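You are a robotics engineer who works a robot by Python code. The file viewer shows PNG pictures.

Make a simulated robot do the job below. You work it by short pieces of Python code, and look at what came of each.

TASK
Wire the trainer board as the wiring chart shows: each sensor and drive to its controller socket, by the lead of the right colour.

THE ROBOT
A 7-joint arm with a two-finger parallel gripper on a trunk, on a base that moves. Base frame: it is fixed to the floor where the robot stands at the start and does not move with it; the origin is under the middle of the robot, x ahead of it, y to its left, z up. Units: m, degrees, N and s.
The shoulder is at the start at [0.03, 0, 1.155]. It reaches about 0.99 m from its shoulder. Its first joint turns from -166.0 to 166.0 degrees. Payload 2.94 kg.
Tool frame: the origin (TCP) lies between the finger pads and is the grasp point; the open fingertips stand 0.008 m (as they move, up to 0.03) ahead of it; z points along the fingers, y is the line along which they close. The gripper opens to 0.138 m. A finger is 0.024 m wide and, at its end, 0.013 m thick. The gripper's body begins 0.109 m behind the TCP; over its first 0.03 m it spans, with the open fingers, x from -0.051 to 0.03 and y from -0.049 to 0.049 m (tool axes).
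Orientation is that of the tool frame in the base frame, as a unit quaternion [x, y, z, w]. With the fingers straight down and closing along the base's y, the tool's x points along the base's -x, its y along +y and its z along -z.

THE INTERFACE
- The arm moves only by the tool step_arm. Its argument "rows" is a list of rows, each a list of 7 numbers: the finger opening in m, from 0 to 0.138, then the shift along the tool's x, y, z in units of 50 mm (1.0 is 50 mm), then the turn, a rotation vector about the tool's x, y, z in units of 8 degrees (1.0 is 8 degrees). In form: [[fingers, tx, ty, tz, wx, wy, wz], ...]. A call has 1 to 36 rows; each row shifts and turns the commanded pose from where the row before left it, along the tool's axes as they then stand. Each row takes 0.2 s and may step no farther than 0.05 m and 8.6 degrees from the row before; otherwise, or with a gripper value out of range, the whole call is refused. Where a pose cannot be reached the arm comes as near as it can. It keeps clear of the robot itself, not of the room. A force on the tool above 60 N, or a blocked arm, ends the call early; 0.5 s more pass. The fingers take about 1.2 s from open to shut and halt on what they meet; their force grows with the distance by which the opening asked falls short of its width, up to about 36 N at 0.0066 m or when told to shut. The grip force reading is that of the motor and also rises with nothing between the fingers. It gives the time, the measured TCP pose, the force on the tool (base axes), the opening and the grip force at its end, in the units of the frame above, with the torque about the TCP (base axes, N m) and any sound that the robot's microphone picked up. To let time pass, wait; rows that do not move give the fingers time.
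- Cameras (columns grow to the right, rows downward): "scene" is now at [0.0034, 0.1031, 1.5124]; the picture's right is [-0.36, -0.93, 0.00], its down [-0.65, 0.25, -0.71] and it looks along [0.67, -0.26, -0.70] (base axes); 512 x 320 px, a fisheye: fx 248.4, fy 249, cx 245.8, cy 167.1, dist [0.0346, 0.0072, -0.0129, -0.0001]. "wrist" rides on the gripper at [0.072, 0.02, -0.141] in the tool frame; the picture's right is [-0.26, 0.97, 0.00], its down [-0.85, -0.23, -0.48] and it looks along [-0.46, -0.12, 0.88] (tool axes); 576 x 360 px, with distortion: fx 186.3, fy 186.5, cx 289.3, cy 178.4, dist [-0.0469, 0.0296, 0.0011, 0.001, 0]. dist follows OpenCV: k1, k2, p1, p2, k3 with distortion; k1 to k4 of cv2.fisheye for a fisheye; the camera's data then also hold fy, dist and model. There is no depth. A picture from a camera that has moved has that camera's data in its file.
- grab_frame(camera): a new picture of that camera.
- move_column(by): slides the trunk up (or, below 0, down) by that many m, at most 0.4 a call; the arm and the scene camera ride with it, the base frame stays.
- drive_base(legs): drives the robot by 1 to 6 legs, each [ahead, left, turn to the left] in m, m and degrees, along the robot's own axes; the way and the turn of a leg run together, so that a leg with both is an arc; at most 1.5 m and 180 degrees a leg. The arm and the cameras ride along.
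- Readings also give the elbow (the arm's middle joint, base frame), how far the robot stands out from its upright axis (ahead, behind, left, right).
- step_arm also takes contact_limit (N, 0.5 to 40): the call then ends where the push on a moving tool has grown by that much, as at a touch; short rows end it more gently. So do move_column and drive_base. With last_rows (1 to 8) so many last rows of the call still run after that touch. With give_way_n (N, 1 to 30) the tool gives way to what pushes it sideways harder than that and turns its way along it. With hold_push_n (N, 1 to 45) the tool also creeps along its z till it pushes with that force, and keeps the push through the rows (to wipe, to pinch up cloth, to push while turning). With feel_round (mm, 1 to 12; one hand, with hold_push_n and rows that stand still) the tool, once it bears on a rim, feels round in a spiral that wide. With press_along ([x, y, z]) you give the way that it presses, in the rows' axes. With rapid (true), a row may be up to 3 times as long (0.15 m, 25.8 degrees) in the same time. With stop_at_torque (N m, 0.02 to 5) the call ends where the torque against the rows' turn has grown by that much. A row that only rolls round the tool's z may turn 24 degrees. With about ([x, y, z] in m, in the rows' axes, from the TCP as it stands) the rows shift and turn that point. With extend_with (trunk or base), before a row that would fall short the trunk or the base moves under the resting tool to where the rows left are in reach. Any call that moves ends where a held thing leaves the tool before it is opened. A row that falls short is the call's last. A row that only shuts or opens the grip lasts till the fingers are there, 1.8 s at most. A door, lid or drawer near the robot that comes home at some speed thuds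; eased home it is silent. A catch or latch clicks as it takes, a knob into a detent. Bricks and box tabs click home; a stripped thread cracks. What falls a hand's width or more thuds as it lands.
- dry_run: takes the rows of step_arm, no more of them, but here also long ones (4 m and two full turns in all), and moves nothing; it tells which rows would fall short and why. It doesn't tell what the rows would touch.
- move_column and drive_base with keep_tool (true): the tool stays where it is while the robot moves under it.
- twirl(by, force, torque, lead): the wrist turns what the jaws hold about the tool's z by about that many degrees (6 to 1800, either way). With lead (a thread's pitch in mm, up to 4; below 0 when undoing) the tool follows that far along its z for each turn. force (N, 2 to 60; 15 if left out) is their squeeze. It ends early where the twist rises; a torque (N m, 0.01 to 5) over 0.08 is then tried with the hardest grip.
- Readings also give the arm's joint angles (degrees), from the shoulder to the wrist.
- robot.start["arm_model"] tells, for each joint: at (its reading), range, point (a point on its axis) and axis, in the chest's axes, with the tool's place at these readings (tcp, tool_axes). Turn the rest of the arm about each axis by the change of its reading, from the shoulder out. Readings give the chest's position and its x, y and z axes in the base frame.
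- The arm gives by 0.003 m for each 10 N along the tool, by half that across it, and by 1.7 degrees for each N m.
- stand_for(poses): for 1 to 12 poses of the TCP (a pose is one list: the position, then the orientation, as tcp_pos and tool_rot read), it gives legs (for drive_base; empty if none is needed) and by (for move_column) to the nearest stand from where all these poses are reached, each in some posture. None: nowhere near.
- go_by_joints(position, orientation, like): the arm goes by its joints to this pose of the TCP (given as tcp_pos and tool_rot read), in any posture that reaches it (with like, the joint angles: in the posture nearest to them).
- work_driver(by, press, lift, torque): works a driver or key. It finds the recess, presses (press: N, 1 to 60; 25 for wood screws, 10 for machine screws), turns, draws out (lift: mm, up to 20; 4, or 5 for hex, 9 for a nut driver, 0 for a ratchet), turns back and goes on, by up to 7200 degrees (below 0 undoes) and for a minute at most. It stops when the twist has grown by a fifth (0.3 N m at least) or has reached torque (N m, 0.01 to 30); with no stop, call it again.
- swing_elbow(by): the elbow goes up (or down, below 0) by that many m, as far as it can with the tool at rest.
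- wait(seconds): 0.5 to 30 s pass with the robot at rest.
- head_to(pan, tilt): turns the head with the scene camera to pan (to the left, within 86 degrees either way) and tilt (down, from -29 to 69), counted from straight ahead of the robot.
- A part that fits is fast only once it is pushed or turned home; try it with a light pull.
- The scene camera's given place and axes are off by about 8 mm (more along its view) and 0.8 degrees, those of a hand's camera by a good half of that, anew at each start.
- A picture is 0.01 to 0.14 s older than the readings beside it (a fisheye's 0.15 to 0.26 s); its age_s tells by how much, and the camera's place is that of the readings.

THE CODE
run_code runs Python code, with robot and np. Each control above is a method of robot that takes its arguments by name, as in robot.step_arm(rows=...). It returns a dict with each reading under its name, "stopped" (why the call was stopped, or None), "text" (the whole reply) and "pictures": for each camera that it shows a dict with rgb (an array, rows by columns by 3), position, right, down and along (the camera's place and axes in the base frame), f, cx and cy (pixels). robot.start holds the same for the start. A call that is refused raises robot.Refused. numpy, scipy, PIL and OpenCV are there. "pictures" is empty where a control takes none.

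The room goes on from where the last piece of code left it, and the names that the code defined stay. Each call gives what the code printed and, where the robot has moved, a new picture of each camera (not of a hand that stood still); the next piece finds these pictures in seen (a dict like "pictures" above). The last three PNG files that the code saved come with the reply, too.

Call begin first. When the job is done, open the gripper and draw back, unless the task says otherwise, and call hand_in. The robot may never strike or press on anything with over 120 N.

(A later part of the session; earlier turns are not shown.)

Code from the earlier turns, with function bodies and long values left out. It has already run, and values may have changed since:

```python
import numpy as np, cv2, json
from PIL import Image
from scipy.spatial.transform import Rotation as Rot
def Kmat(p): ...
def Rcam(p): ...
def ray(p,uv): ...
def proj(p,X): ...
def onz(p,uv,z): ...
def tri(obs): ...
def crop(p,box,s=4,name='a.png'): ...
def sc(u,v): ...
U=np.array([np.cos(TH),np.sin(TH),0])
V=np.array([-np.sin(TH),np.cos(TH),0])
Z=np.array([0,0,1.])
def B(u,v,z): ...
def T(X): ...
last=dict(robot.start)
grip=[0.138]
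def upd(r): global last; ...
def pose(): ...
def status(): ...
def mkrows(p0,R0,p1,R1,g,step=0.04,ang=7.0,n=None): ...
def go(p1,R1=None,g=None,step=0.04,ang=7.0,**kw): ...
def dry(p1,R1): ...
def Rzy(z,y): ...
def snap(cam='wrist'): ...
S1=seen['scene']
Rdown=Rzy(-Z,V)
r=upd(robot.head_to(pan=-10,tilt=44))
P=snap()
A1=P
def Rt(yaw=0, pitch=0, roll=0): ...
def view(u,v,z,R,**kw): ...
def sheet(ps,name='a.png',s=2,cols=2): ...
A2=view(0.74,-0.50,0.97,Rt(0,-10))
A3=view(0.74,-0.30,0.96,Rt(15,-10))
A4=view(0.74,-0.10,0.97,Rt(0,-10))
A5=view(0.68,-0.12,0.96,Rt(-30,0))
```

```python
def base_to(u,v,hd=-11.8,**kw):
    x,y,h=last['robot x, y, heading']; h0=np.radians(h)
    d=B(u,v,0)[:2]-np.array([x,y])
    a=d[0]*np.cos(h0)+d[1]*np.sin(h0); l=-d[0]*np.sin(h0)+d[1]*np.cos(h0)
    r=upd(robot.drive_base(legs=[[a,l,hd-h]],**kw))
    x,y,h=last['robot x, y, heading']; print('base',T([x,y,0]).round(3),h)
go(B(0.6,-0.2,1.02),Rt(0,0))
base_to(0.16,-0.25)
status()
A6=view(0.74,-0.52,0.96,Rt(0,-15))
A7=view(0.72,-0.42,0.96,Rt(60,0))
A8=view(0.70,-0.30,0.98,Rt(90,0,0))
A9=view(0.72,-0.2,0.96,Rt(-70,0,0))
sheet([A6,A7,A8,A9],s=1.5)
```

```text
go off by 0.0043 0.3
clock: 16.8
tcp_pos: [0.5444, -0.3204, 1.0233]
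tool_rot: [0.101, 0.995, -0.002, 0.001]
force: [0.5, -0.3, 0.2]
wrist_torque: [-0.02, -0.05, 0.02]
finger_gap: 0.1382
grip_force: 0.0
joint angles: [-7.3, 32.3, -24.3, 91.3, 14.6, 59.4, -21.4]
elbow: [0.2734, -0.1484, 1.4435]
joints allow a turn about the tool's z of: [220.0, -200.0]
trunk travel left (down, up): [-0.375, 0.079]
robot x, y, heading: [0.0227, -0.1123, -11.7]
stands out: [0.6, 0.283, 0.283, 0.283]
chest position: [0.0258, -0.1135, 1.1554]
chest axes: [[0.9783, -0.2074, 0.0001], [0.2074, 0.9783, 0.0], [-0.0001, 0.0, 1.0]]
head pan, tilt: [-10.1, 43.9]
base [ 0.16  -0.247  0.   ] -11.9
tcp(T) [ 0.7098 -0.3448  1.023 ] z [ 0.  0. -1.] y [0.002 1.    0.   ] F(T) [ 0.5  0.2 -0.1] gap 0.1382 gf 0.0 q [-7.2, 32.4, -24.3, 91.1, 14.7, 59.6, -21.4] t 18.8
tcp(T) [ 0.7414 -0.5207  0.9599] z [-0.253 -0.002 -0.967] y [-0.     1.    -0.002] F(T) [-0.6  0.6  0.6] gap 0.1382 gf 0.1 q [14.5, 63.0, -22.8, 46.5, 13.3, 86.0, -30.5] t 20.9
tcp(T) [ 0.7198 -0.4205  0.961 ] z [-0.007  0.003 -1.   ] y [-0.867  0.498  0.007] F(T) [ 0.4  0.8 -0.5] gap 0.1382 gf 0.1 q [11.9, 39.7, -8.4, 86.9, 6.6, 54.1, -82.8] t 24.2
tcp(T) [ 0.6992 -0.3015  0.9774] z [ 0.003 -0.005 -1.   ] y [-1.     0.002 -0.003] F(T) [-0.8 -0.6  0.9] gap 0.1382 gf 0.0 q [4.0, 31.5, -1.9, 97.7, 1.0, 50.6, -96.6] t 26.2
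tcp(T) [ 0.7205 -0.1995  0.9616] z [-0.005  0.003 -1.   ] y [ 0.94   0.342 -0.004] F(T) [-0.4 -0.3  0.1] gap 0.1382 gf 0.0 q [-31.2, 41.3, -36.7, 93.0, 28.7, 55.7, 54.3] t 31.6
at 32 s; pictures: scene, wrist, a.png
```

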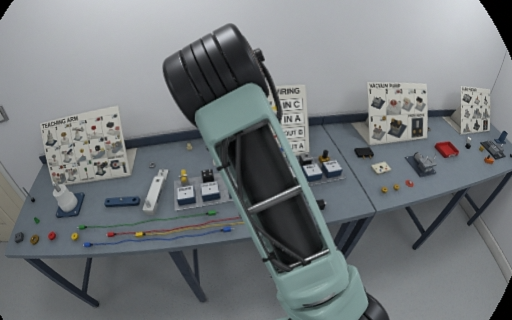

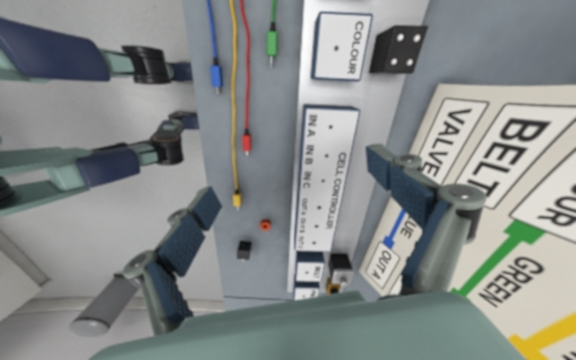

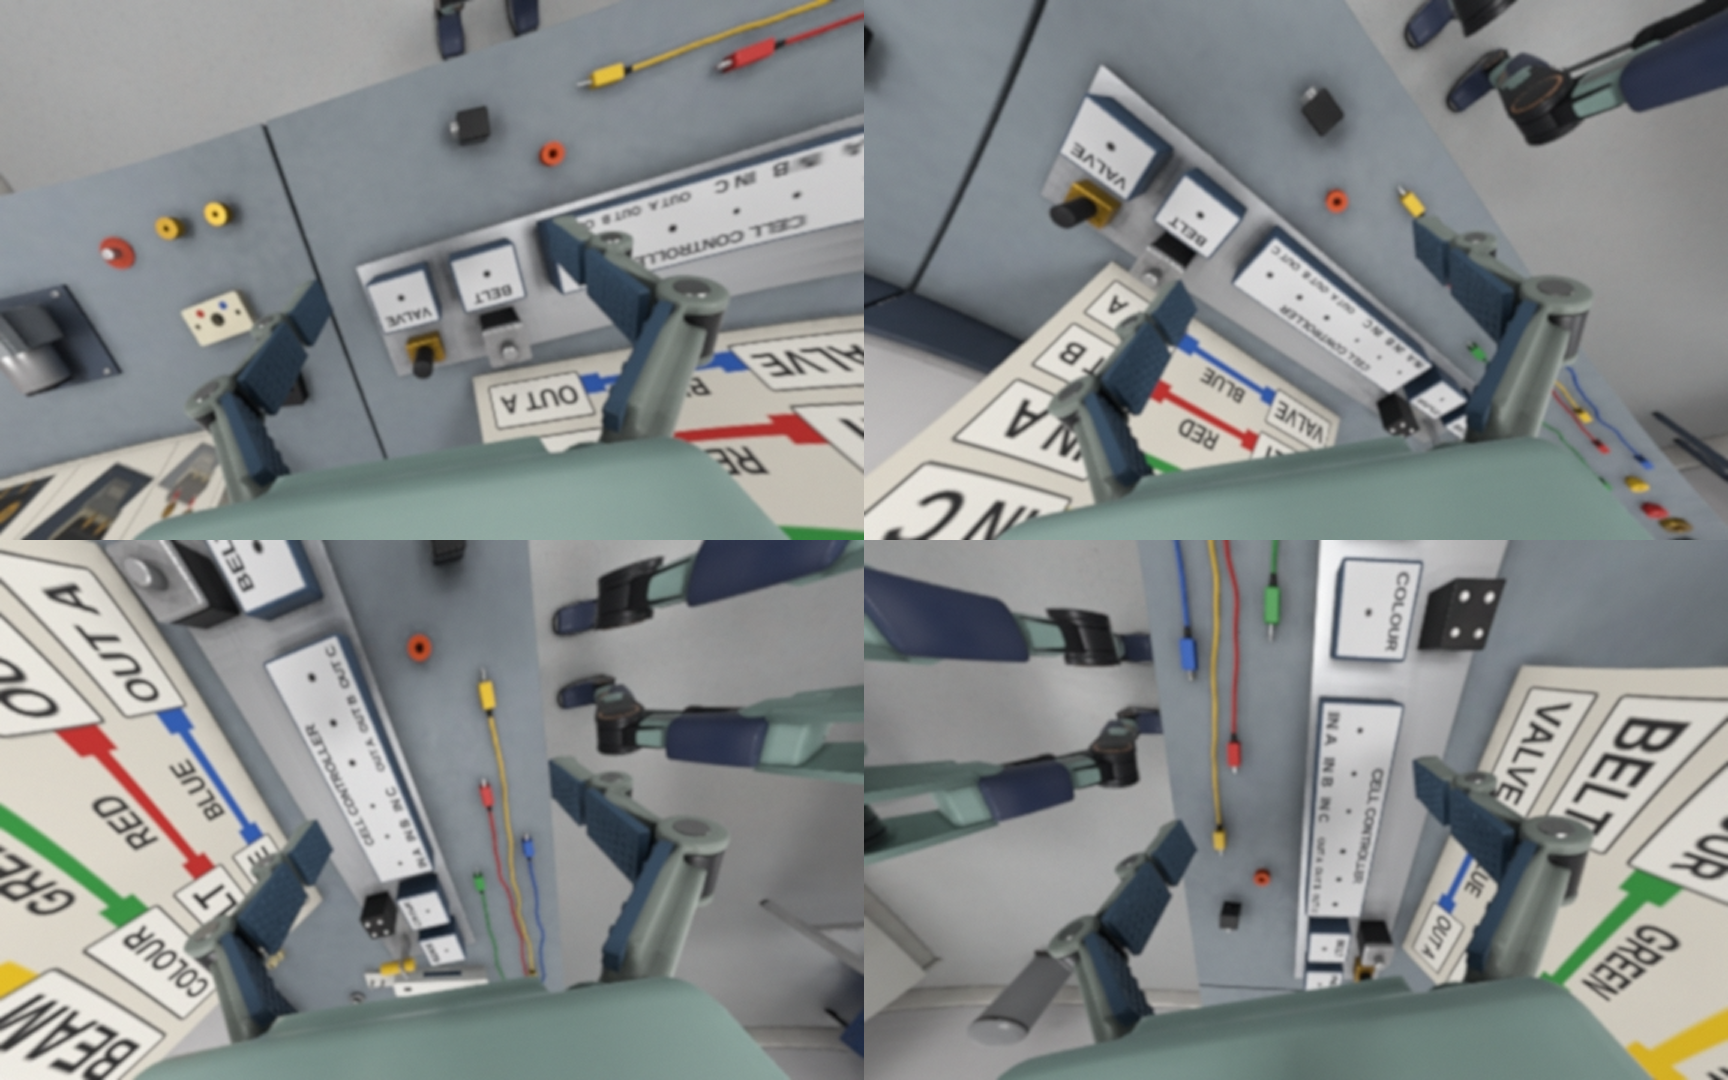

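```python
from scipy.optimize import least_squares
def dot(p,uv,r=3):
    g=p['rgb'].astype(float).mean(2); g=cv2.GaussianBlur(g,(0,0),0.7)
    x,y=int(round(uv[0])),int(round(uv[1]))
    if x<8 or y<8 or x>567 or y>351: return None
    w=g[y-r:y+r+1,x-r:x+r+1]; j,i=np.unravel_index(w.argmin(),w.shape); x+=i-r;y+=j-r
    w=g[y-4:y+5,x-4:x+5]; yy,xx=np.mgrid[-4:5,-4:5]
    def f(a): return (a[0]+a[6]*xx+a[7]*yy-a[1]*np.exp(-((xx-a[2])**2/(2*a[4]**2)+(yy-a[3])**2/(2*a[5]**2)))-w).ravel()
    s=least_squares(f,[w.max(),w.max()-w.min(),0,0,1.3,1.3,0,0])
    return np.array([x+s.x[2],y+s.x[3]]),s.x[1],np.sqrt(np.mean(s.fun**2)),s.x[0]
def q(x,y,k): return ((x-(864 if k%2 else 0)+.5)/1.5-.5,(y-(540 if k>1 else 0)+.5)/1.5-.5)
man={'BEAM':[(A5,q(1459,720,3)),(A1,(499,125))],
'COLOUR':[(A1,(433,144)),(A2,q(750,190,0)),(A4,q(460,796,2)),(A5,q(1381,789,3)),(A9,q(1368,612,3))],
'INA':[(A2,q(647,224,0)),(A4,q(380,824,2)),(A5,q(1323,847,3)),(A9,q(1360,730,3))],
'INB':[(A1,(349.5,170.5)),(A4,q(344,834,2)),(A6,q(797,195,0)),(A9,q(1354,773,3))],
'INC':[(A1,(324.5,177.5)),(A6,q(736,211,0)),(A9,q(1350,810,3)),(A8,q(373,807,2))],
'OUTA':[(A1,(295,185.5)),(A2,q(514,261,0)),(A6,q(672,228,0)),(A8,q(352,762,2))],
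'OUTB':[(A1,(271.5,192)),(A2,q(476,271,0)),(A8,q(333,722,2)),(A7,q(1299,297,1))],
'OUTC':[(A1,(249.5,198)),(A2,q(438,281,0)),(A8,q(312,677,2)),(A7,q(1270,275,1))],
'BELT':[(A2,q(362,298,0)),(A6,q(487,273,0)),(A7,q(1200,215,1)),(A4,q(143,886,2))],
'VALVE':[(A1,(162,219)),(A6,q(401,297,0)),(A7,q(1110,146,1)),(A4,q(78,904,2))]}
OBS=[]
X0={}
for n,l in man.items():
    o=[]
    for p,uv in l:
        d=dot(p,uv); o.append((p,d[0])); OBS.append((n,p,d[0]))
    X,e=tri(o); X0[n]=X; print(n,T(X).round(4),e)
CAL=np.zeros(6)
def cal(p,c=None):
    c=CAL if c is None else c
    R=Rcam(p); R2=R@Rot.from_rotvec(c[3:6]).as_matrix()
    q_=dict(p); q_['position']=np.array(p['position'])+R@c[:3]; q_['right'],q_['down'],q_['along']=R2.T
    return q_
def bundle(OBS,X0):
    names=list(X0)
    def f(a):
        r=[]
        for n,p,uv in OBS:
            i=names.index(n); r+=list(proj(cal(p,a[:6]),a[6+3*i:9+3*i])-uv)
        return np.r_[r,a[:3]/0.005*0.3,a[3:6]/0.01*0.3]
    s=least_squares(f,np.r_[CAL,np.concatenate([X0[n] for n in names])],x_scale=0.001,loss='soft_l1',f_scale=0.5)
    print('rms',np.sqrt(np.mean(s.fun[:-6]**2)),'cal mm',(s.x[:3]*1e3).round(2),'deg',np.degrees(s.x[3:6]).round(2))
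    return s.x[:6],{n:s.x[6+3*i:9+3*i] for i,n in enumerate(names)},s.fun[:-6].reshape(-1,2)
CAL,SK,res=bundle(OBS,X0)
for n in SK: print(n,T(SK[n]).round(4))
print(res.round(1).tolist())
```

```text
BEAM [0.7642 0.0035 0.8457] [[-0.3, -0.3], [0.1, 0.3]]
COLOUR [ 0.7676 -0.0874  0.8471] [[-0.1, 0.1], [0.7, -0.0], [-1.0, -2.3], [-0.4, -0.1], [3.6, -0.5]]
INA [ 0.7775 -0.1772  0.8481] [[0.4, 0.1], [-1.1, -2.2], [-0.2, -0.1], [3.1, -0.1]]
INB [ 0.7796 -0.2192  0.8477] [[-0.3, -0.1], [-1.0, -2.2], [0.9, -0.3], [3.0, -0.0]]
INC [ 0.7798 -0.2597  0.851 ] [[0.8, -0.4], [4.3, -1.7], [2.3, 0.1], [0.1, -3.5]]
OUTA [ 0.7842 -0.3107  0.8486] [[1.1, -0.3], [1.3, 0.2], [2.1, -0.3], [-0.8, -3.9]]
OUTB [ 0.7845 -0.3521  0.8539] [[0.9, 0.4], [1.8, 0.6], [-1.0, -3.7], [1.4, -0.4]]
OUTC [ 0.7863 -0.3932  0.8543] [[0.9, 0.3], [1.7, 0.6], [-1.3, -4.3], [1.4, -0.4]]
BELT [ 0.7867 -0.4847  0.8516] [[0.8, 1.2], [1.2, 0.6], [-0.7, -1.6], [-0.4, -1.3]]
VALVE [ 0.7908 -0.5733  0.853 ] [[1.0, 0.6], [1.0, 0.7], [-1.3, -1.7], [-0.7, -1.1]]
rms 0.32540361155176234 cal mm [  1.72 -10.08   4.58] deg [-0.51  0.17  0.67]
BEAM [0.7641 0.0081 0.8392]
COLOUR [ 0.7669 -0.0833  0.8401]
INA [ 0.7762 -0.1732  0.8406]
INB [ 0.7776 -0.2152  0.841 ]
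INC [ 0.7791 -0.2571  0.8411]
OUTA [ 0.7806 -0.3091  0.8417]
OUTB [ 0.7826 -0.3511  0.841 ]
OUTC [ 0.7839 -0.3929  0.8413]
BELT [ 0.7811 -0.483   0.8427]
VALVE [ 0.7844 -0.5724  0.8432]
[[-0.2, -0.2], [0.1, 0.3], [-0.2, 0.2], [0.0, 0.0], [-0.1, -0.0], [-0.7, 0.1], [0.0, -1.0], [0.0, 0.2], [0.0, 0.0], [-0.4, -0.1], [0.1, -0.1], [0.0, 0.1], [0.0, -0.0], [-0.0, -0.1], [-0.0, 0.0], [0.1, 0.1], [-0.1, -0.1], [-0.0, 0.0], [0.0, -0.0], [0.0, 0.0], [0.1, 0.2], [-0.1, -0.2], [-0.0, 0.0], [0.1, -0.1], [0.0, 0.3], [-0.4, -0.1], [1.2, -0.4], [0.2, -0.2], [0.1, 0.2], [-0.5, -0.2], [1.4, -0.2], [-0.2, 0.6], [-0.3, 0.0], [1.0, 0.0], [0.1, 0.0], [-0.0, 0.3], [-0.2, 0.1], [0.2, -0.0], [0.0, 0.0]]
at 32 s; pictures: none, as the robot has not moved
```

```python
def cmask(im,col):
    h=cv2.cvtColor(im,cv2.COLOR_RGB2HSV).astype(int);H,S,Vv=h[...,0],h[...,1],h[...,2]
    if col=='y': return (H>15)&(H<32)&(S>110)&(Vv>110)
    if col=='g': return (H>50)&(H<80)&(S>80)&(Vv>60)
    if col=='r': return ((H<6)|(H>172))&(S>100)&(Vv>80)
    if col=='b': return (H>105)&(H<120)&(S>130)&(Vv>110)
def blob(p,col,uv,k=3):
    m=cv2.morphologyEx(cmask(p['rgb'],col).astype(np.uint8),cv2.MORPH_OPEN,np.ones((k,k),np.uint8))
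    n,lab,st,c=cv2.connectedComponentsWithStats(m)
    i=1+np.argmin(np.linalg.norm(c[1:]-np.array(uv),axis=1)); return c[i]
for n,col,l in [('yR','y',[(A1,(256,96)),(A2,q(460,116,0)),(A4,q(214,727,2)),(A6,q(608,75,0)),(A8,q(487,695,2))]),
 ('rR','r',[(A1,(332,89)),(A2,q(580,106,0)),(A4,q(314,718,2)),(A8,q(487,797,2)),(A9,q(1234,754,3))]),
 ('gR','g',[(A1,(424,89)),(A2,q(732,103,0)),(A4,q(445,717,2)),(A5,q(1327,723,3)),(A9,q(1272,605,3))]),
 ('bR','b',[(A1,(396,38)),(A4,q(383,653,2)),(A5,q(1242,699,3)),(A9,q(1188,655,3))])]:
    X,e=tri([(cal(p),blob(p,col,uv,5)) for p,uv in l]); print(n,T(X).round(4),e)
crop(A9,(190,0,380,170),7)
```

```text
yR [ 0.6322 -0.3294  0.8043] [[0.3, -0.0], [0.2, 0.2], [0.0, 0.3], [-0.2, -0.4], [0.1, -0.2]]
rR [ 0.6537 -0.2158  0.8047] [[0.3, 0.2], [0.0, 0.0], [-0.2, 0.2], [0.2, -0.3], [-0.1, -0.2]]
gR [ 0.6901 -0.0792  0.8027] [[0.3, 0.3], [-0.6, 0.1], [0.3, -0.0], [-0.6, 0.3], [-0.2, -0.5]]
bR [ 0.6138 -0.1224  0.8025] [[-0.2, 0.3], [0.0, 0.0], [-0.3, 0.1], [-0.1, -0.4]]
at 32 s; pictures: a.png
```

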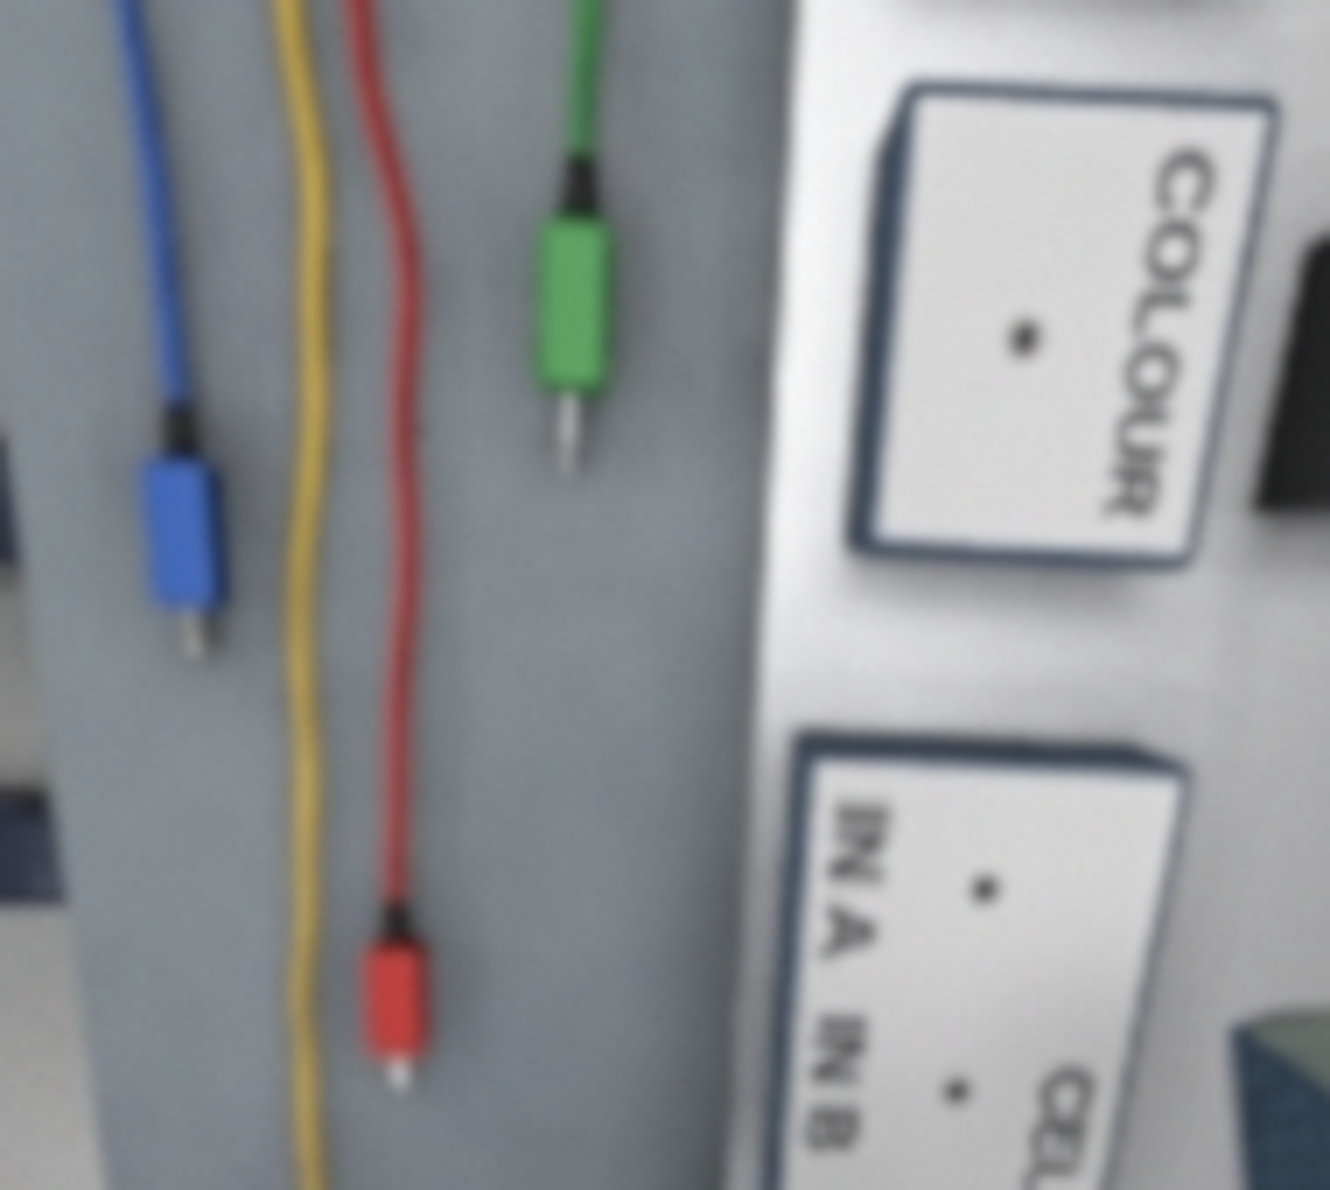

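```python
def setgrip(g,n=1):
    grip[0]=g
    return upd(robot.step_arm(rows=[[g,0,0,0,0,0,0]]*n))
go(B(0.68,-0.2,0.99),Rt(0,0),g=0.035)
base_to(0.16,-0.12)
F1=view(0.68,-0.08,0.93,Rt(0,0))
F2=view(0.68,-0.06,0.93,Rt(90,0))
F3=view(0.69,-0.05,0.90,Rt(90,-30))
sheet([F1,F2,F3],s=1.5)
```

```text
base [ 0.16  -0.118  0.   ] -12.0
tcp(T) [ 0.6815 -0.0811  0.9293] z [-0.     0.004 -1.   ] y [0.    1.    0.004] F(T) [1.  0.3 0.6] gap 0.0348 gf 0.0 q [-19.6, 35.2, -19.3, 103.5, 16.2, 43.9, -8.5] t 37.5
tcp(T) [ 0.6788 -0.0572  0.9296] z [ 0.001 -0.008 -1.   ] y [-1.    -0.001 -0.001] F(T) [-0.4  0.2  0.2] gap 0.0348 gf 0.1 q [-6.1, 33.8, 2.0, 103.6, -2.3, 42.7, -80.9] t 41.1
tcp(T) [ 0.6902 -0.0518  0.9016] z [ 0.001 -0.497 -0.868] y [-1.     0.003 -0.003] F(T) [-0.6 -0.  -0.5] gap 0.0348 gf 0.0 q [-31.9, 47.2, -13.1, 92.8, -22.5, 54.4, -52.9] t 43.0
at 43 s; pictures: scene, wrist, a.png
```

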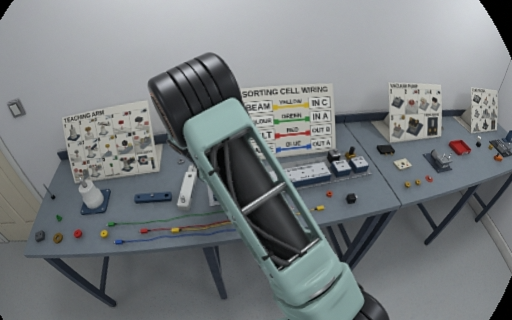

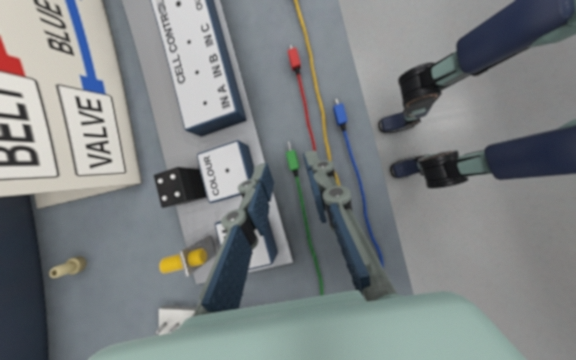

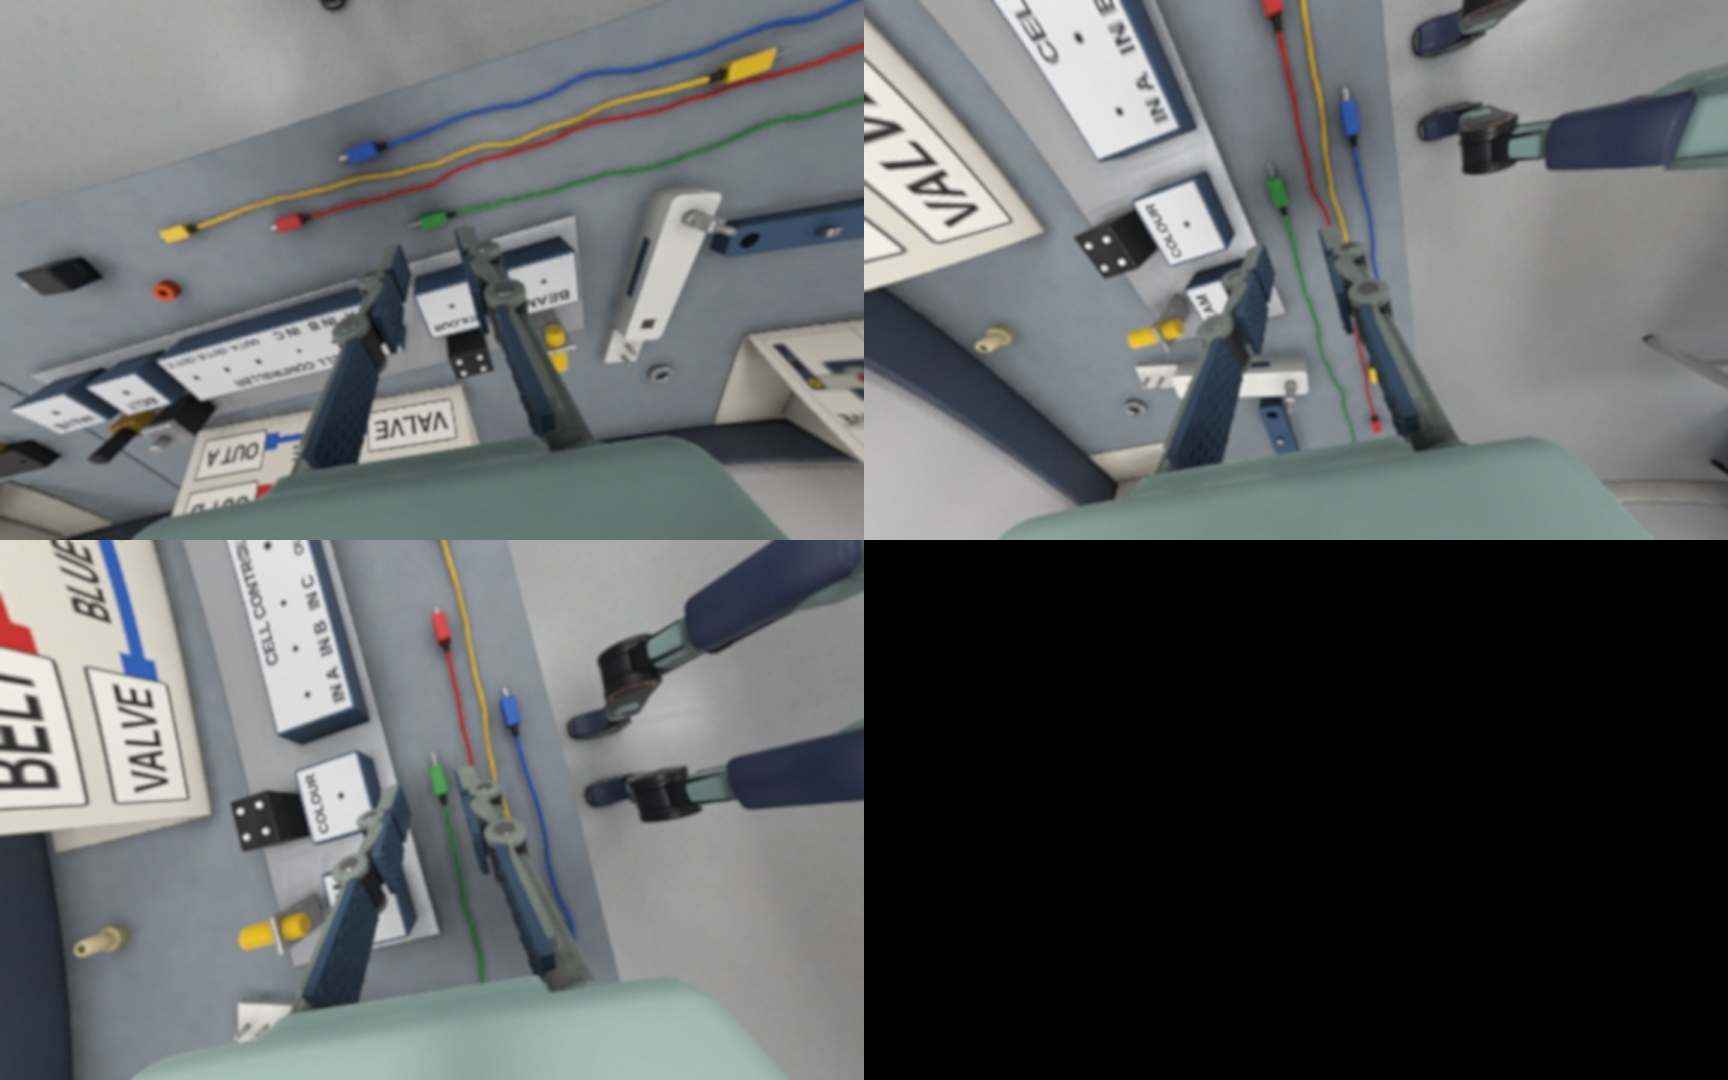

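```python
def autoobs(p,SK,tol=2.5):
    o=[]
    for n,X in SK.items():
        if (X-p['position'])@p['along']<0.05: continue
        uv=proj(cal(p),X); d=dot(p,uv,2) if np.all(np.isfinite(uv)) else None
        if d is None: continue
        if d[1]>25 and d[2]<5 and d[3]>150 and np.linalg.norm(d[0]-uv)<tol: o.append((n,p,d[0]))
    return o
views=[A1,A2,A3,A4,A5,A6,A7,A8,A9,F1,F2,F3]
OBS=sum([autoobs(p,SK) for p in views],[])
CAL,SK,res=bundle(OBS,SK)
for n in SK: print(n,T(SK[n]).round(4))
for i,p in enumerate(views):
    rr=np.array([res[k] for k,o in enumerate(OBS) if o[1] is p]); print(i,len(rr),rr.mean(0).round(2),rr.std(0).round(2))
# camera in tool frame
cs=[];Rs=[]
for p in views:
    cs.append(p['tR'].T@(p['position']-p['tp'])); Rs.append(p['tR'].T@Rcam(p))
print(np.array(cs).round(4))
CT=np.mean(cs,0);RT=Rot.from_matrix(Rs).mean().as_matrix()
def toolcam(p=None):
    d=dict(F1 if p is None else p); d['position']=CT; d['right'],d['down'],d['along']=RT.T; return cal(d)
TC=toolcam(); print(TC['position'])
def overlay(p,pts,box,s=8,name='a.png',lines=[]):
    x0,y0,x1,y1=box
    im=cv2.resize(p['rgb'][y0:y1,x0:x1],None,fx=s,fy=s,interpolation=cv2.INTER_CUBIC)
    f=lambda uv:(int(round((uv[0]-x0+.5)*s-.5)),int(round((uv[1]-y0+.5)*s-.5)))
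    for uv in pts: cv2.circle(im,f(uv),3,(255,0,255),-1)
    for a,b in lines: cv2.line(im,f(a),f(b),(255,0,255),1)
    if name: Image.fromarray(im).save(name)
    return im
pts=[proj(TC,[x,y,z]) for x in(.012,-.012) for y in(-.0174,.0174) for z in(0,0.01,0.02,0.03)]
overlay(F3,pts,(220,125,360,245),8)
```

```text
rms 0.35322066154072074 cal mm [ 1.58 -6.74  2.23] deg [-0.1   0.21  0.58]
BEAM [0.7637 0.0078 0.8428]
COLOUR [ 0.7669 -0.0832  0.8432]
INA [ 0.7765 -0.1731  0.8434]
INB [ 0.778  -0.2149  0.8438]
INC [ 0.7792 -0.2571  0.844 ]
OUTA [ 0.7814 -0.309   0.8439]
OUTB [ 0.783  -0.3511  0.8438]
OUTC [ 0.7844 -0.3929  0.844 ]
BELT [ 0.7819 -0.483   0.8444]
VALVE [ 0.7854 -0.5723  0.8449]
0 8 [0.13 0.4 ] [0.1  0.13]
1 6 [0.03 0.49] [0.06 0.14]
2 5 [ 0.06 -0.14] [0.09 0.08]
3 7 [-0.01 -0.15] [0.05 0.08]
4 9 [-0.16  0.03] [0.25 0.14]
5 5 [-0.26 -0.14] [0.14 0.11]
6 8 [ 0.87 -0.16] [0.18 0.15]
7 8 [-0.16 -0.05] [0.24 0.12]
8 8 [ 0.18 -0.09] [0.08 0.36]
9 8 [-0.17 -0.26] [0.15 0.12]
10 1 [-0.48  1.18] [0. 0.]
11 1 [-0.51  1.14] [0. 0.]
[[ 0.0737  0.0186 -0.1414]
 [ 0.0726  0.0194 -0.1407]
 [ 0.073   0.0195 -0.14  ]
 [ 0.0715  0.0206 -0.1415]
 [ 0.0723  0.0198 -0.1426]
 [ 0.0718  0.0215 -0.1418]
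 [ 0.0724  0.019  -0.1415]
 [ 0.0712  0.0199 -0.1415]
 [ 0.0725  0.0187 -0.1419]
 [ 0.0727  0.0212 -0.1423]
 [ 0.0734  0.0199 -0.141 ]
 [ 0.0706  0.0196 -0.1412]]
[ 0.07661789  0.02260579 -0.13629146]
at 43 s; pictures: a.png
```

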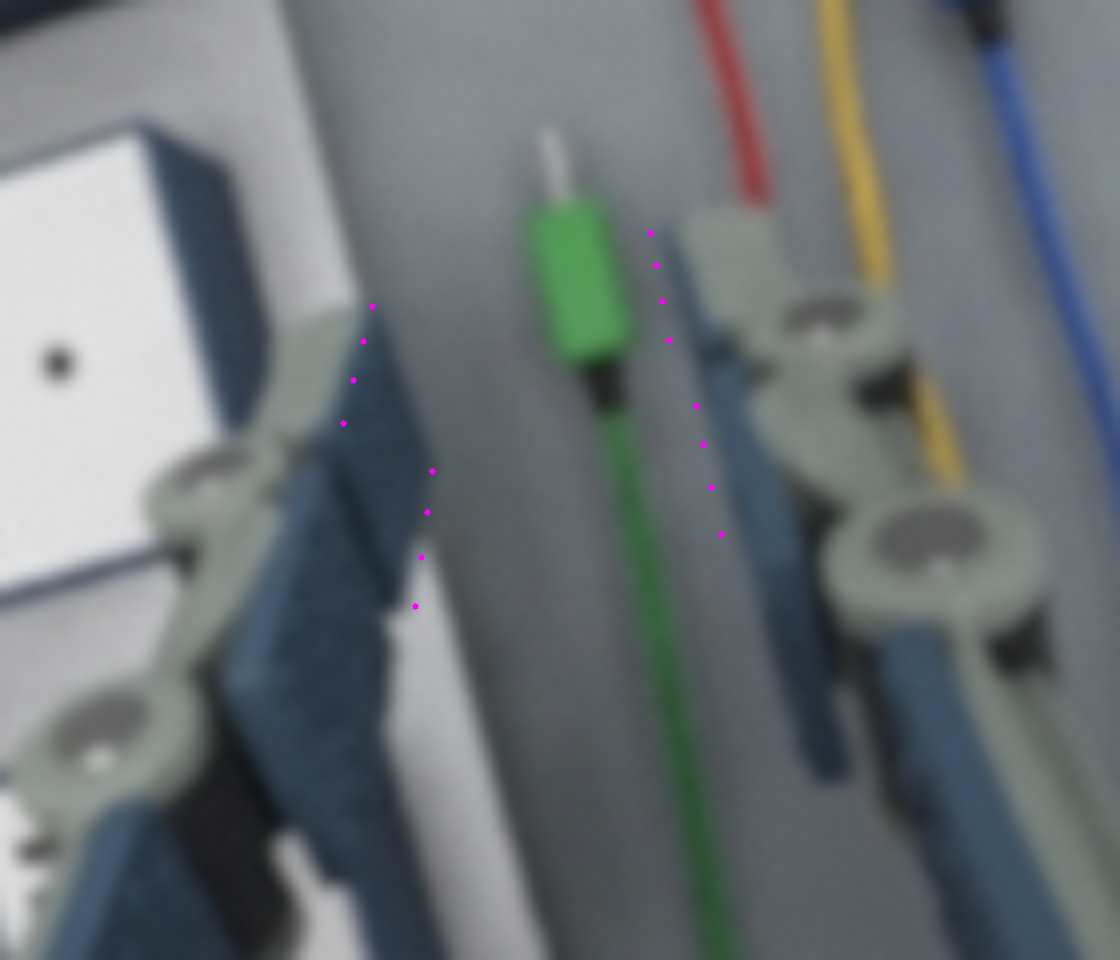

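```python
def viaTool(p):
    d=dict(p); d['position']=p['tp']+p['tR']@CT; d['right'],d['down'],d['along']=(p['tR']@RT).T; return d
m={id(p):viaTool(p) for p in views}
c2,S2,r2=bundle([(n,m[id(p)],uv) for n,p,uv in OBS],SK)
for i in range(4):
    r=upd(robot.wait(seconds=0.5)); p=robot.grab_frame(camera='wrist')['pictures']['wrist']
    print(r['tcp_pos'],r['tool_rot'],p['position'],p['along'],r['chest position'],r['joint angles'],r['force'])
for i in range(4):
    r=upd(robot.step_arm(rows=[[0.035,0,0,0,0,0,0]])); p=robot.grab_frame(camera='wrist')['pictures']['wrist']
    print(r['tcp_pos'],r['tool_rot'],p['position'],p['along'],r['pictures'].keys(),r['force'],dot(p,proj(cal(p),SK['INA']))[0])
```

```text
rms 0.30403341473766554 cal mm [ 0.3  -4.87 -1.01] deg [-0.16  0.36  0.41]
[0.665, -0.1918, 0.9017] [-0.608, 0.751, -0.163, -0.199] [ 0.6472 -0.1789  1.0593] [ 0.1162 -0.0658 -0.991 ] [0.1343, -0.1483, 1.1556] [-31.9, 47.2, -13.1, 92.8, -22.4, 54.4, -52.9] [-0.5, 0.4, -0.9]
[0.6651, -0.1918, 0.9017] [-0.608, 0.751, -0.163, -0.199] [ 0.6472 -0.1789  1.0593] [ 0.1162 -0.0658 -0.9911] [0.1343, -0.1483, 1.1556] [-31.9, 47.2, -13.1, 92.8, -22.4, 54.4, -52.9] [-0.3, 0.4, -0.3]
[0.665, -0.1918, 0.9017] [-0.608, 0.751, -0.163, -0.199] [ 0.6472 -0.1789  1.0592] [ 0.1162 -0.0658 -0.9911] [0.1343, -0.1483, 1.1556] [-31.9, 47.2, -13.1, 92.8, -22.4, 54.4, -52.9] [0.7, -1.4, -0.7]
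[0.6651, -0.1918, 0.9017] [-0.608, 0.751, -0.163, -0.199] [ 0.6472 -0.1789  1.0592] [ 0.1162 -0.0658 -0.9911] [0.1343, -0.1483, 1.1556] [-31.9, 47.2, -13.1, 92.8, -22.4, 54.4, -52.9] [-0.4, -0.3, 0.1]
[0.6651, -0.1918, 0.9017] [-0.608, 0.751, -0.163, -0.199] [ 0.6472 -0.1789  1.0592] [ 0.1162 -0.0658 -0.9911] dict_keys([]) [0.1, 0.5, 0.1] [204.57263307 102.57934342]
[0.665, -0.1918, 0.9017] [-0.608, 0.751, -0.163, -0.199] [ 0.6472 -0.1789  1.0592] [ 0.1162 -0.0659 -0.9911] dict_keys([]) [-0.3, 0.2, -0.6] [204.58586356 102.58780723]
[0.6651, -0.1918, 0.9017] [-0.608, 0.751, -0.163, -0.199] [ 0.6472 -0.1789  1.0592] [ 0.1162 -0.0658 -0.9911] dict_keys([]) [-0.3, 0.0, -0.9] [204.57965312 102.57582572]
[0.6651, -0.1918, 0.9017] [-0.608, 0.751, -0.163, -0.199] [ 0.6472 -0.1789  1.0592] [ 0.1162 -0.0658 -0.9911] dict_keys([]) [-0.4, 0.1, -0.8] [204.57609923 102.57596129]
at 46 s; pictures: scene, wrist
```

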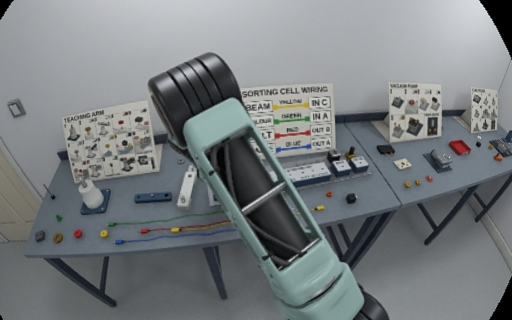

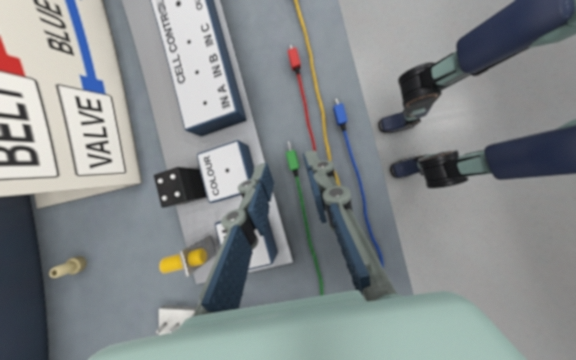

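```python
def avgp(p):
    if 'tp' not in p: return p
    d=dict(p); d['position']=(p['tp']+p['tR']@CT+p['position'])/2
    d['right'],d['down'],d['along']=Rot.from_matrix([p['tR']@RT,Rcam(p)]).mean().as_matrix().T; return d
m={id(p):avgp(p) for p in views}
CAL,SK,res=bundle([(n,m[id(p)],uv) for n,p,uv in OBS],SK)
for n in SK: print(n,T(SK[n]).round(4))
TC=toolcam(); print(TC['position'])
def C(p): return cal(avgp(p))
from scipy.special import erf
from scipy.spatial import ConvexHull
def soft(im,col):
    f=im.astype(float);R,G,Bl=f[...,0],f[...,1],f[...,2]
    return {'g':G-(R+Bl)/2,'r':R-(G+Bl)/2,'y':(R+G)/2-Bl,'b':Bl-(R+G)/2}[col]
def boxpts(c,a,up,L,W):
    s=np.cross(up,a)
    return np.array([c+a*i*L/2+s*j*W/2+up*k*W/2 for i in(-1,1) for j in(-1,1) for k in(-1,1)])
def sil(uv,xx,yy,sig=1.0):
    eq=ConvexHull(uv).equations
    out=np.ones_like(xx,float)
    d=np.max(eq[:,0,None,None]*xx+eq[:,1,None,None]*yy+eq[:,2,None,None],axis=0)
    return 0.5*(1-erf(d/(sig*1.414)))
def fitlying(ps,col,c0,ang0,L=0.028,W=0.012,free=False,z=None):
    # ang: direction of pin in bench frame (deg; 90=+v)
    data=[]
    for p in ps:
        pc=C(p); a=B(np.cos(np.radians(ang0)),np.sin(np.radians(ang0)),0)
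        uv=proj(pc,boxpts(c0,a,Z,L,W)); x0,y0=np.maximum(np.floor(uv.min(0)-5).astype(int),0);x1,y1=np.ceil(uv.max(0)+6).astype(int)
        s=soft(p['rgb'],col)[y0:y1,x0:x1]; yy,xx=np.mgrid[y0:y0+s.shape[0],x0:x0+s.shape[1]]
        lo=np.percentile(s,25);hi=np.percentile(s,97); s=np.clip((s-lo)/(hi-lo)/0.85,0,1)
        data.append((pc,s,xx,yy))
    def un(x):
        c=c0+x[:3]*1e-3
        if z is not None: c[2]=z
        an=np.radians(ang0+x[3]); return c,B(np.cos(an),np.sin(an),0),L+(x[4]*1e-3 if free else 0),W+(x[5]*1e-3 if free else 0)
    def f(x):
        c,a,l,w=un(x)
        return np.concatenate([(sil(proj(pc,boxpts(c,a,Z,l,w)),xx,yy)-s).ravel() for pc,s,xx,yy in data]+[x*1e-3])
    s=least_squares(f,np.zeros(6),diff_step=None,loss='soft_l1',f_scale=0.2)
    c,a,l,w=un(s.x); print('plug',col,T(c).round(4),'ang',round(ang0+s.x[3],1),'L,W',round(l,4),round(w,4),'rms',np.sqrt(np.mean(s.fun**2)).round(3))
    return c,a,ang0+s.x[3]
fitlying([F1,F2,F3,A9,A5,A4,A2],'g',B(0.69,-0.079,0.804),-90,free=True)
for p in [F1,F2,F3,A9]: fitlying([p],'g',B(0.69,-0.079,0.804),-90,free=True,z=0.806)
fitlying([F3,A9,A5,A4,A2,A8],'r',B(0.6537,-0.2158,0.804),-90,free=True)
fitlying([A6,A9,A7,A1,A2,A8],'y',B(0.6322,-0.3294,0.804),-90,free=True)
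fitlying([F1,F2,F3,A9,A5,A4],'b',B(0.6138,-0.1224,0.804),-90,free=True)
```

```text
rms 0.22742371986872792 cal mm [ 0.9  -5.63  0.45] deg [-0.13  0.3   0.49]
BEAM [0.763  0.007  0.8455]
COLOUR [ 0.7666 -0.0836  0.846 ]
INA [ 0.7764 -0.1733  0.8457]
INB [ 0.7779 -0.2151  0.846 ]
INC [ 0.7794 -0.2571  0.8459]
OUTA [ 0.7817 -0.3091  0.8458]
OUTB [ 0.7835 -0.3512  0.8459]
OUTC [ 0.7851 -0.3932  0.846 ]
BELT [ 0.7827 -0.4834  0.8462]
VALVE [ 0.7865 -0.5732  0.8462]
[ 0.07666289  0.02192163 -0.13838966]
plug g [ 0.6897 -0.0806  0.8078] ang -90.0 L,W 0.0247 0.0122 rms 0.099
plug g [ 0.6907 -0.0804  0.806 ] ang -89.9 L,W 0.0259 0.0115 rms 0.064
plug g [ 0.6896 -0.0798  0.806 ] ang -89.8 L,W 0.0249 0.0125 rms 0.079
plug g [ 0.6893 -0.0818  0.806 ] ang -90.0 L,W 0.0252 0.013 rms 0.073
plug g [ 0.6898 -0.0807  0.806 ] ang -89.6 L,W 0.0253 0.0126 rms 0.046
plug r [ 0.6539 -0.2167  0.8095] ang -89.4 L,W 0.022 0.0129 rms 0.133
plug y [ 0.6326 -0.3302  0.8086] ang -90.5 L,W 0.0243 0.0124 rms 0.084
plug b [ 0.6138 -0.1237  0.8095] ang -90.2 L,W 0.0245 0.0119 rms 0.101
at 46 s; pictures: none, as the robot has not moved
```

```python
s2=np.sqrt(.5)
def graspR(a,th=45):
    t=np.radians(th); z=a*np.cos(t)-Z*np.sin(t); x=a*np.sin(t)+Z*np.cos(t)
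    return np.c_[x,np.cross(z,x),z]
ZT=0.802
def graspP(c,a,back=0.0192,dz=0.001): 
    p=c-a*back; p[2]=ZT+0.0297+dz; return p
gc=B(0.6897,-0.0806,0.808);ga=-V
Rg=graspR(ga)
print(dry(graspP(gc,ga),Rg))
go(graspP(gc,ga)+Z*0.025,Rg,g=0.028); upd(robot.wait(seconds=0.5)); status()
G1=snap()
gc,ga,an=fitlying([G1],'g',gc,-90,L=0.0255,W=0.012,z=0.808)
pc=C(G1)
pts=[proj(TC,[x,y,z]) for x in(.012,-.012) for y in(-.014,.014) for z in(0,0.03)]+list(proj(pc,boxpts(gc,ga,Z,0.0255,0.012)))
overlay(G1,pts,(220,105,360,225),8)
```

```text
every row is in reach
tcp(T) [ 0.6898 -0.0604  0.8559] z [ 0.003 -0.707 -0.708] y [-1.    -0.004 -0.001] F(T) [-1.  -0.   0.1] gap 0.028 gf 0.0 q [-38.9, 60.4, -17.6, 85.6, -27.8, 60.8, -44.1] t 47.8
plug g [ 0.6891 -0.0807  0.808 ] ang -91.0 L,W 0.0255 0.012 rms 0.078
at 48 s; pictures: scene, wrist, a.png
```

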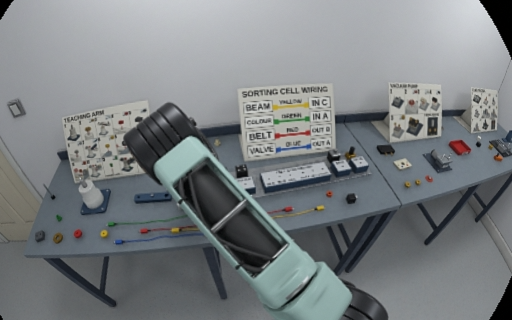

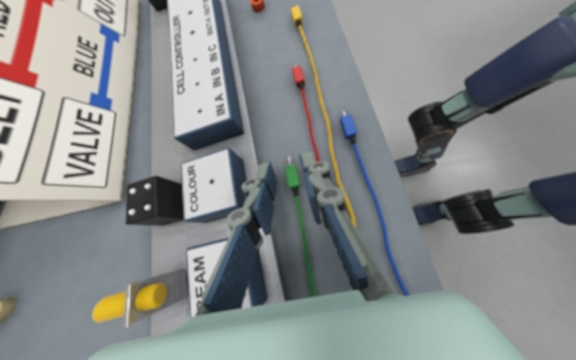

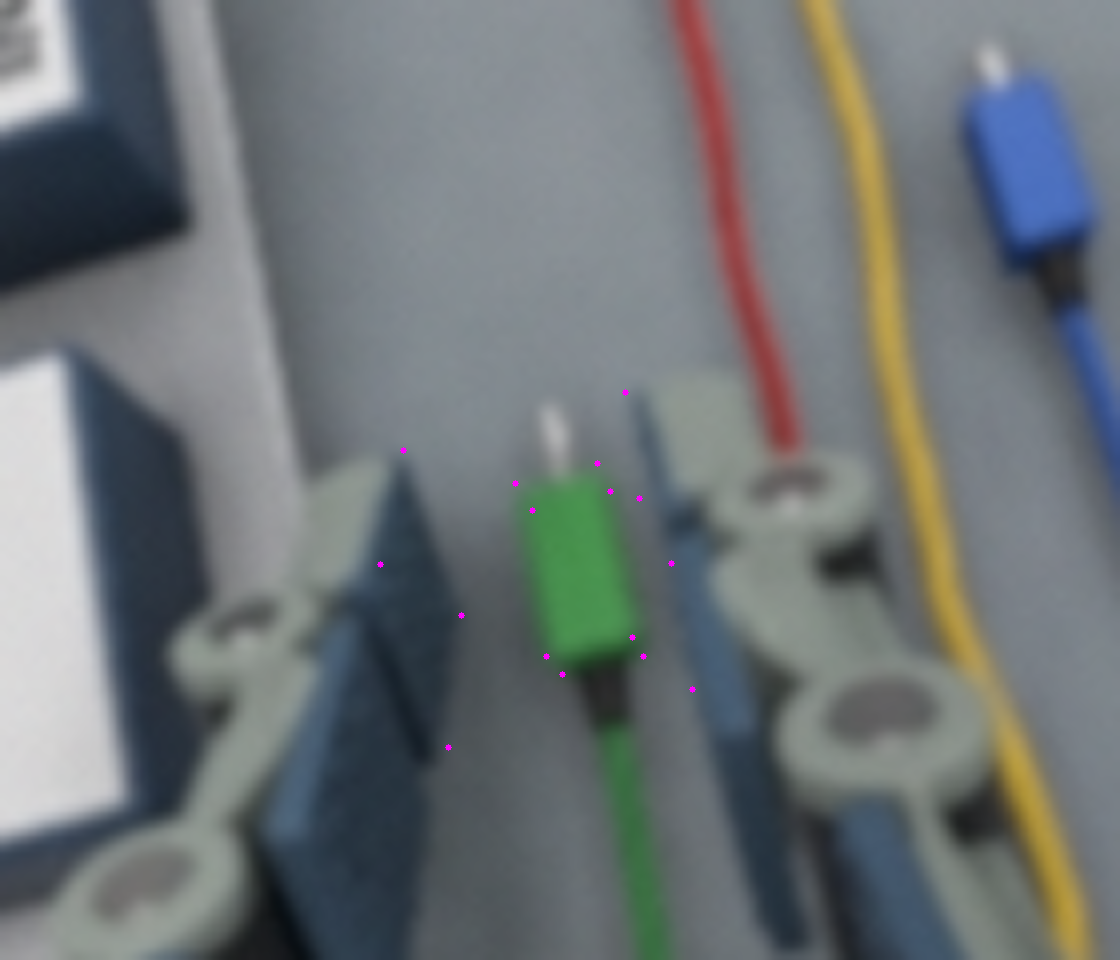

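```python
def rel(d,g=None,step=0.01,n=None,rv=None,**kw):
    # shift by d (base axes), turn by rv (base axes, rad)
    p0,R0=pose()
    if g is not None: grip[0]=g
    R1=R0 if rv is None else Rot.from_rotvec(rv).as_matrix()@R0
    rows=mkrows(p0,R0,p0+np.array(d,float),R1,grip[0],step,5.0,n)
    return upd(robot.step_arm(rows=rows,**kw))
rel(-Z*0.018);status()
r=rel(-Z*0.011,step=0.001,contact_limit=3);print(r['text']);status()
```

```text
tcp(T) [ 0.6885 -0.0596  0.8382] z [ 0.002 -0.708 -0.706] y [-1.    -0.002 -0.   ] F(T) [-0.5  1.  -0.8] gap 0.028 gf 0.0 q [-38.8, 62.4, -17.4, 84.9, -27.8, 59.7, -43.1] t 48.5
clock: 51.1
tcp_pos: [0.6628, -0.1997, 0.8293]
tool_rot: [-0.584, 0.716, -0.242, -0.297]
force: [-0.6, 0.4, -0.1]
wrist_torque: [-0.01, 0.02, 0.01]
finger_gap: 0.028
grip_force: 0.1
joint angles: [-38.6, 63.8, -17.2, 84.0, -27.8, 59.4, -42.8]
elbow: [0.4714, -0.0118, 1.2881]
joints allow a turn about the tool's z of: [270.0, -150.0]
trunk travel left (down, up): [-0.376, 0.078]
robot x, y, heading: [0.133, -0.148, -12.0]
stands out: [0.577, 0.283, 0.314, 0.283]
chest position: [0.1343, -0.1483, 1.1556]
chest axes: [[0.9779, -0.2091, 0.0], [0.2091, 0.9779, 0.0], [0.0, 0.0, 1.0]]
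head pan, tilt: [-10.1, 43.9]
tcp(T) [ 0.6896 -0.0599  0.8293] z [ 0.002 -0.708 -0.707] y [-1.    -0.003  0.   ] F(T) [-0.7  0.3 -0.1] gap 0.028 gf 0.1 q [-38.6, 63.8, -17.2, 84.0, -27.8, 59.4, -42.8] t 51.1
at 51 s; pictures: scene, wrist
```

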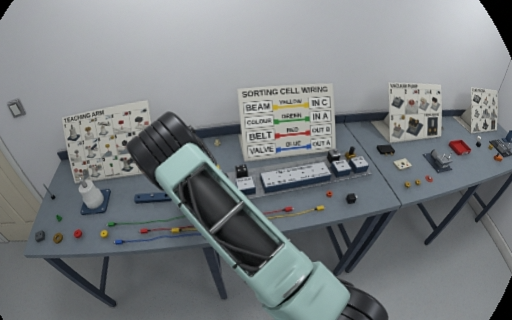

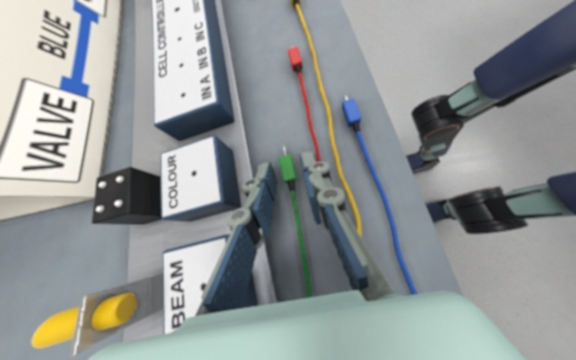

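```python
r=rel(-Z*0.006,step=0.001,contact_limit=3);print(r['text']);status()
G2=snap();pc=C(G2)
gc2,ga2,an=fitlying([G1,G2,F3,F1],'g',gc,-90,L=0.0255,W=0.012,free=True)
pts=[proj(TC,[x,y,z]) for x in(.012,-.012) for y in(-.014,.014) for z in(0,0.03)]+list(proj(pc,boxpts(gc2,ga2,Z,0.0255,0.012)))
overlay(G2,pts,(220,105,360,225),8)
```

```text
STOPPED: stopped in row 2: the force on the tool changed by as much as was asked; the commanded pose now lies on the row's line, as far along as the tool got
clock: 52.1
tcp_pos: [0.6626, -0.1994, 0.8294]
tool_rot: [-0.584, 0.716, -0.242, -0.297]
force: [1.0, -0.2, 1.0]
wrist_torque: [0.01, -0.02, -0.02]
finger_gap: 0.028
grip_force: 0.1
joint angles: [-38.7, 63.7, -17.1, 84.1, -27.8, 59.4, -42.8]
elbow: [0.4714, -0.0118, 1.2881]
joints allow a turn about the tool's z of: [270.0, -150.0]
trunk travel left (down, up): [-0.376, 0.078]
robot x, y, heading: [0.133, -0.148, -12.0]
stands out: [0.577, 0.283, 0.314, 0.283]
chest position: [0.1343, -0.1483, 1.1556]
chest axes: [[0.9779, -0.2091, 0.0], [0.2091, 0.9779, 0.0], [0.0, 0.0, 1.0]]
head pan, tilt: [-10.1, 43.9]
stopped in row 2: the force on the tool changed by as much as was asked; the commanded pose now lies on the row's line, as far along as the tool got
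tcp(T) [ 0.6894 -0.0597  0.8294] z [ 0.002 -0.708 -0.707] y [-1.    -0.003  0.   ] F(T) [1. 0. 1.] gap 0.028 gf 0.1 q [-38.7, 63.7, -17.1, 84.1, -27.8, 59.4, -42.8] t 52.1
plug g [ 0.6894 -0.0806  0.8099] ang -90.3 L,W 0.0234 0.0121 rms 0.078
at 52 s; pictures: scene, wrist, a.png
```

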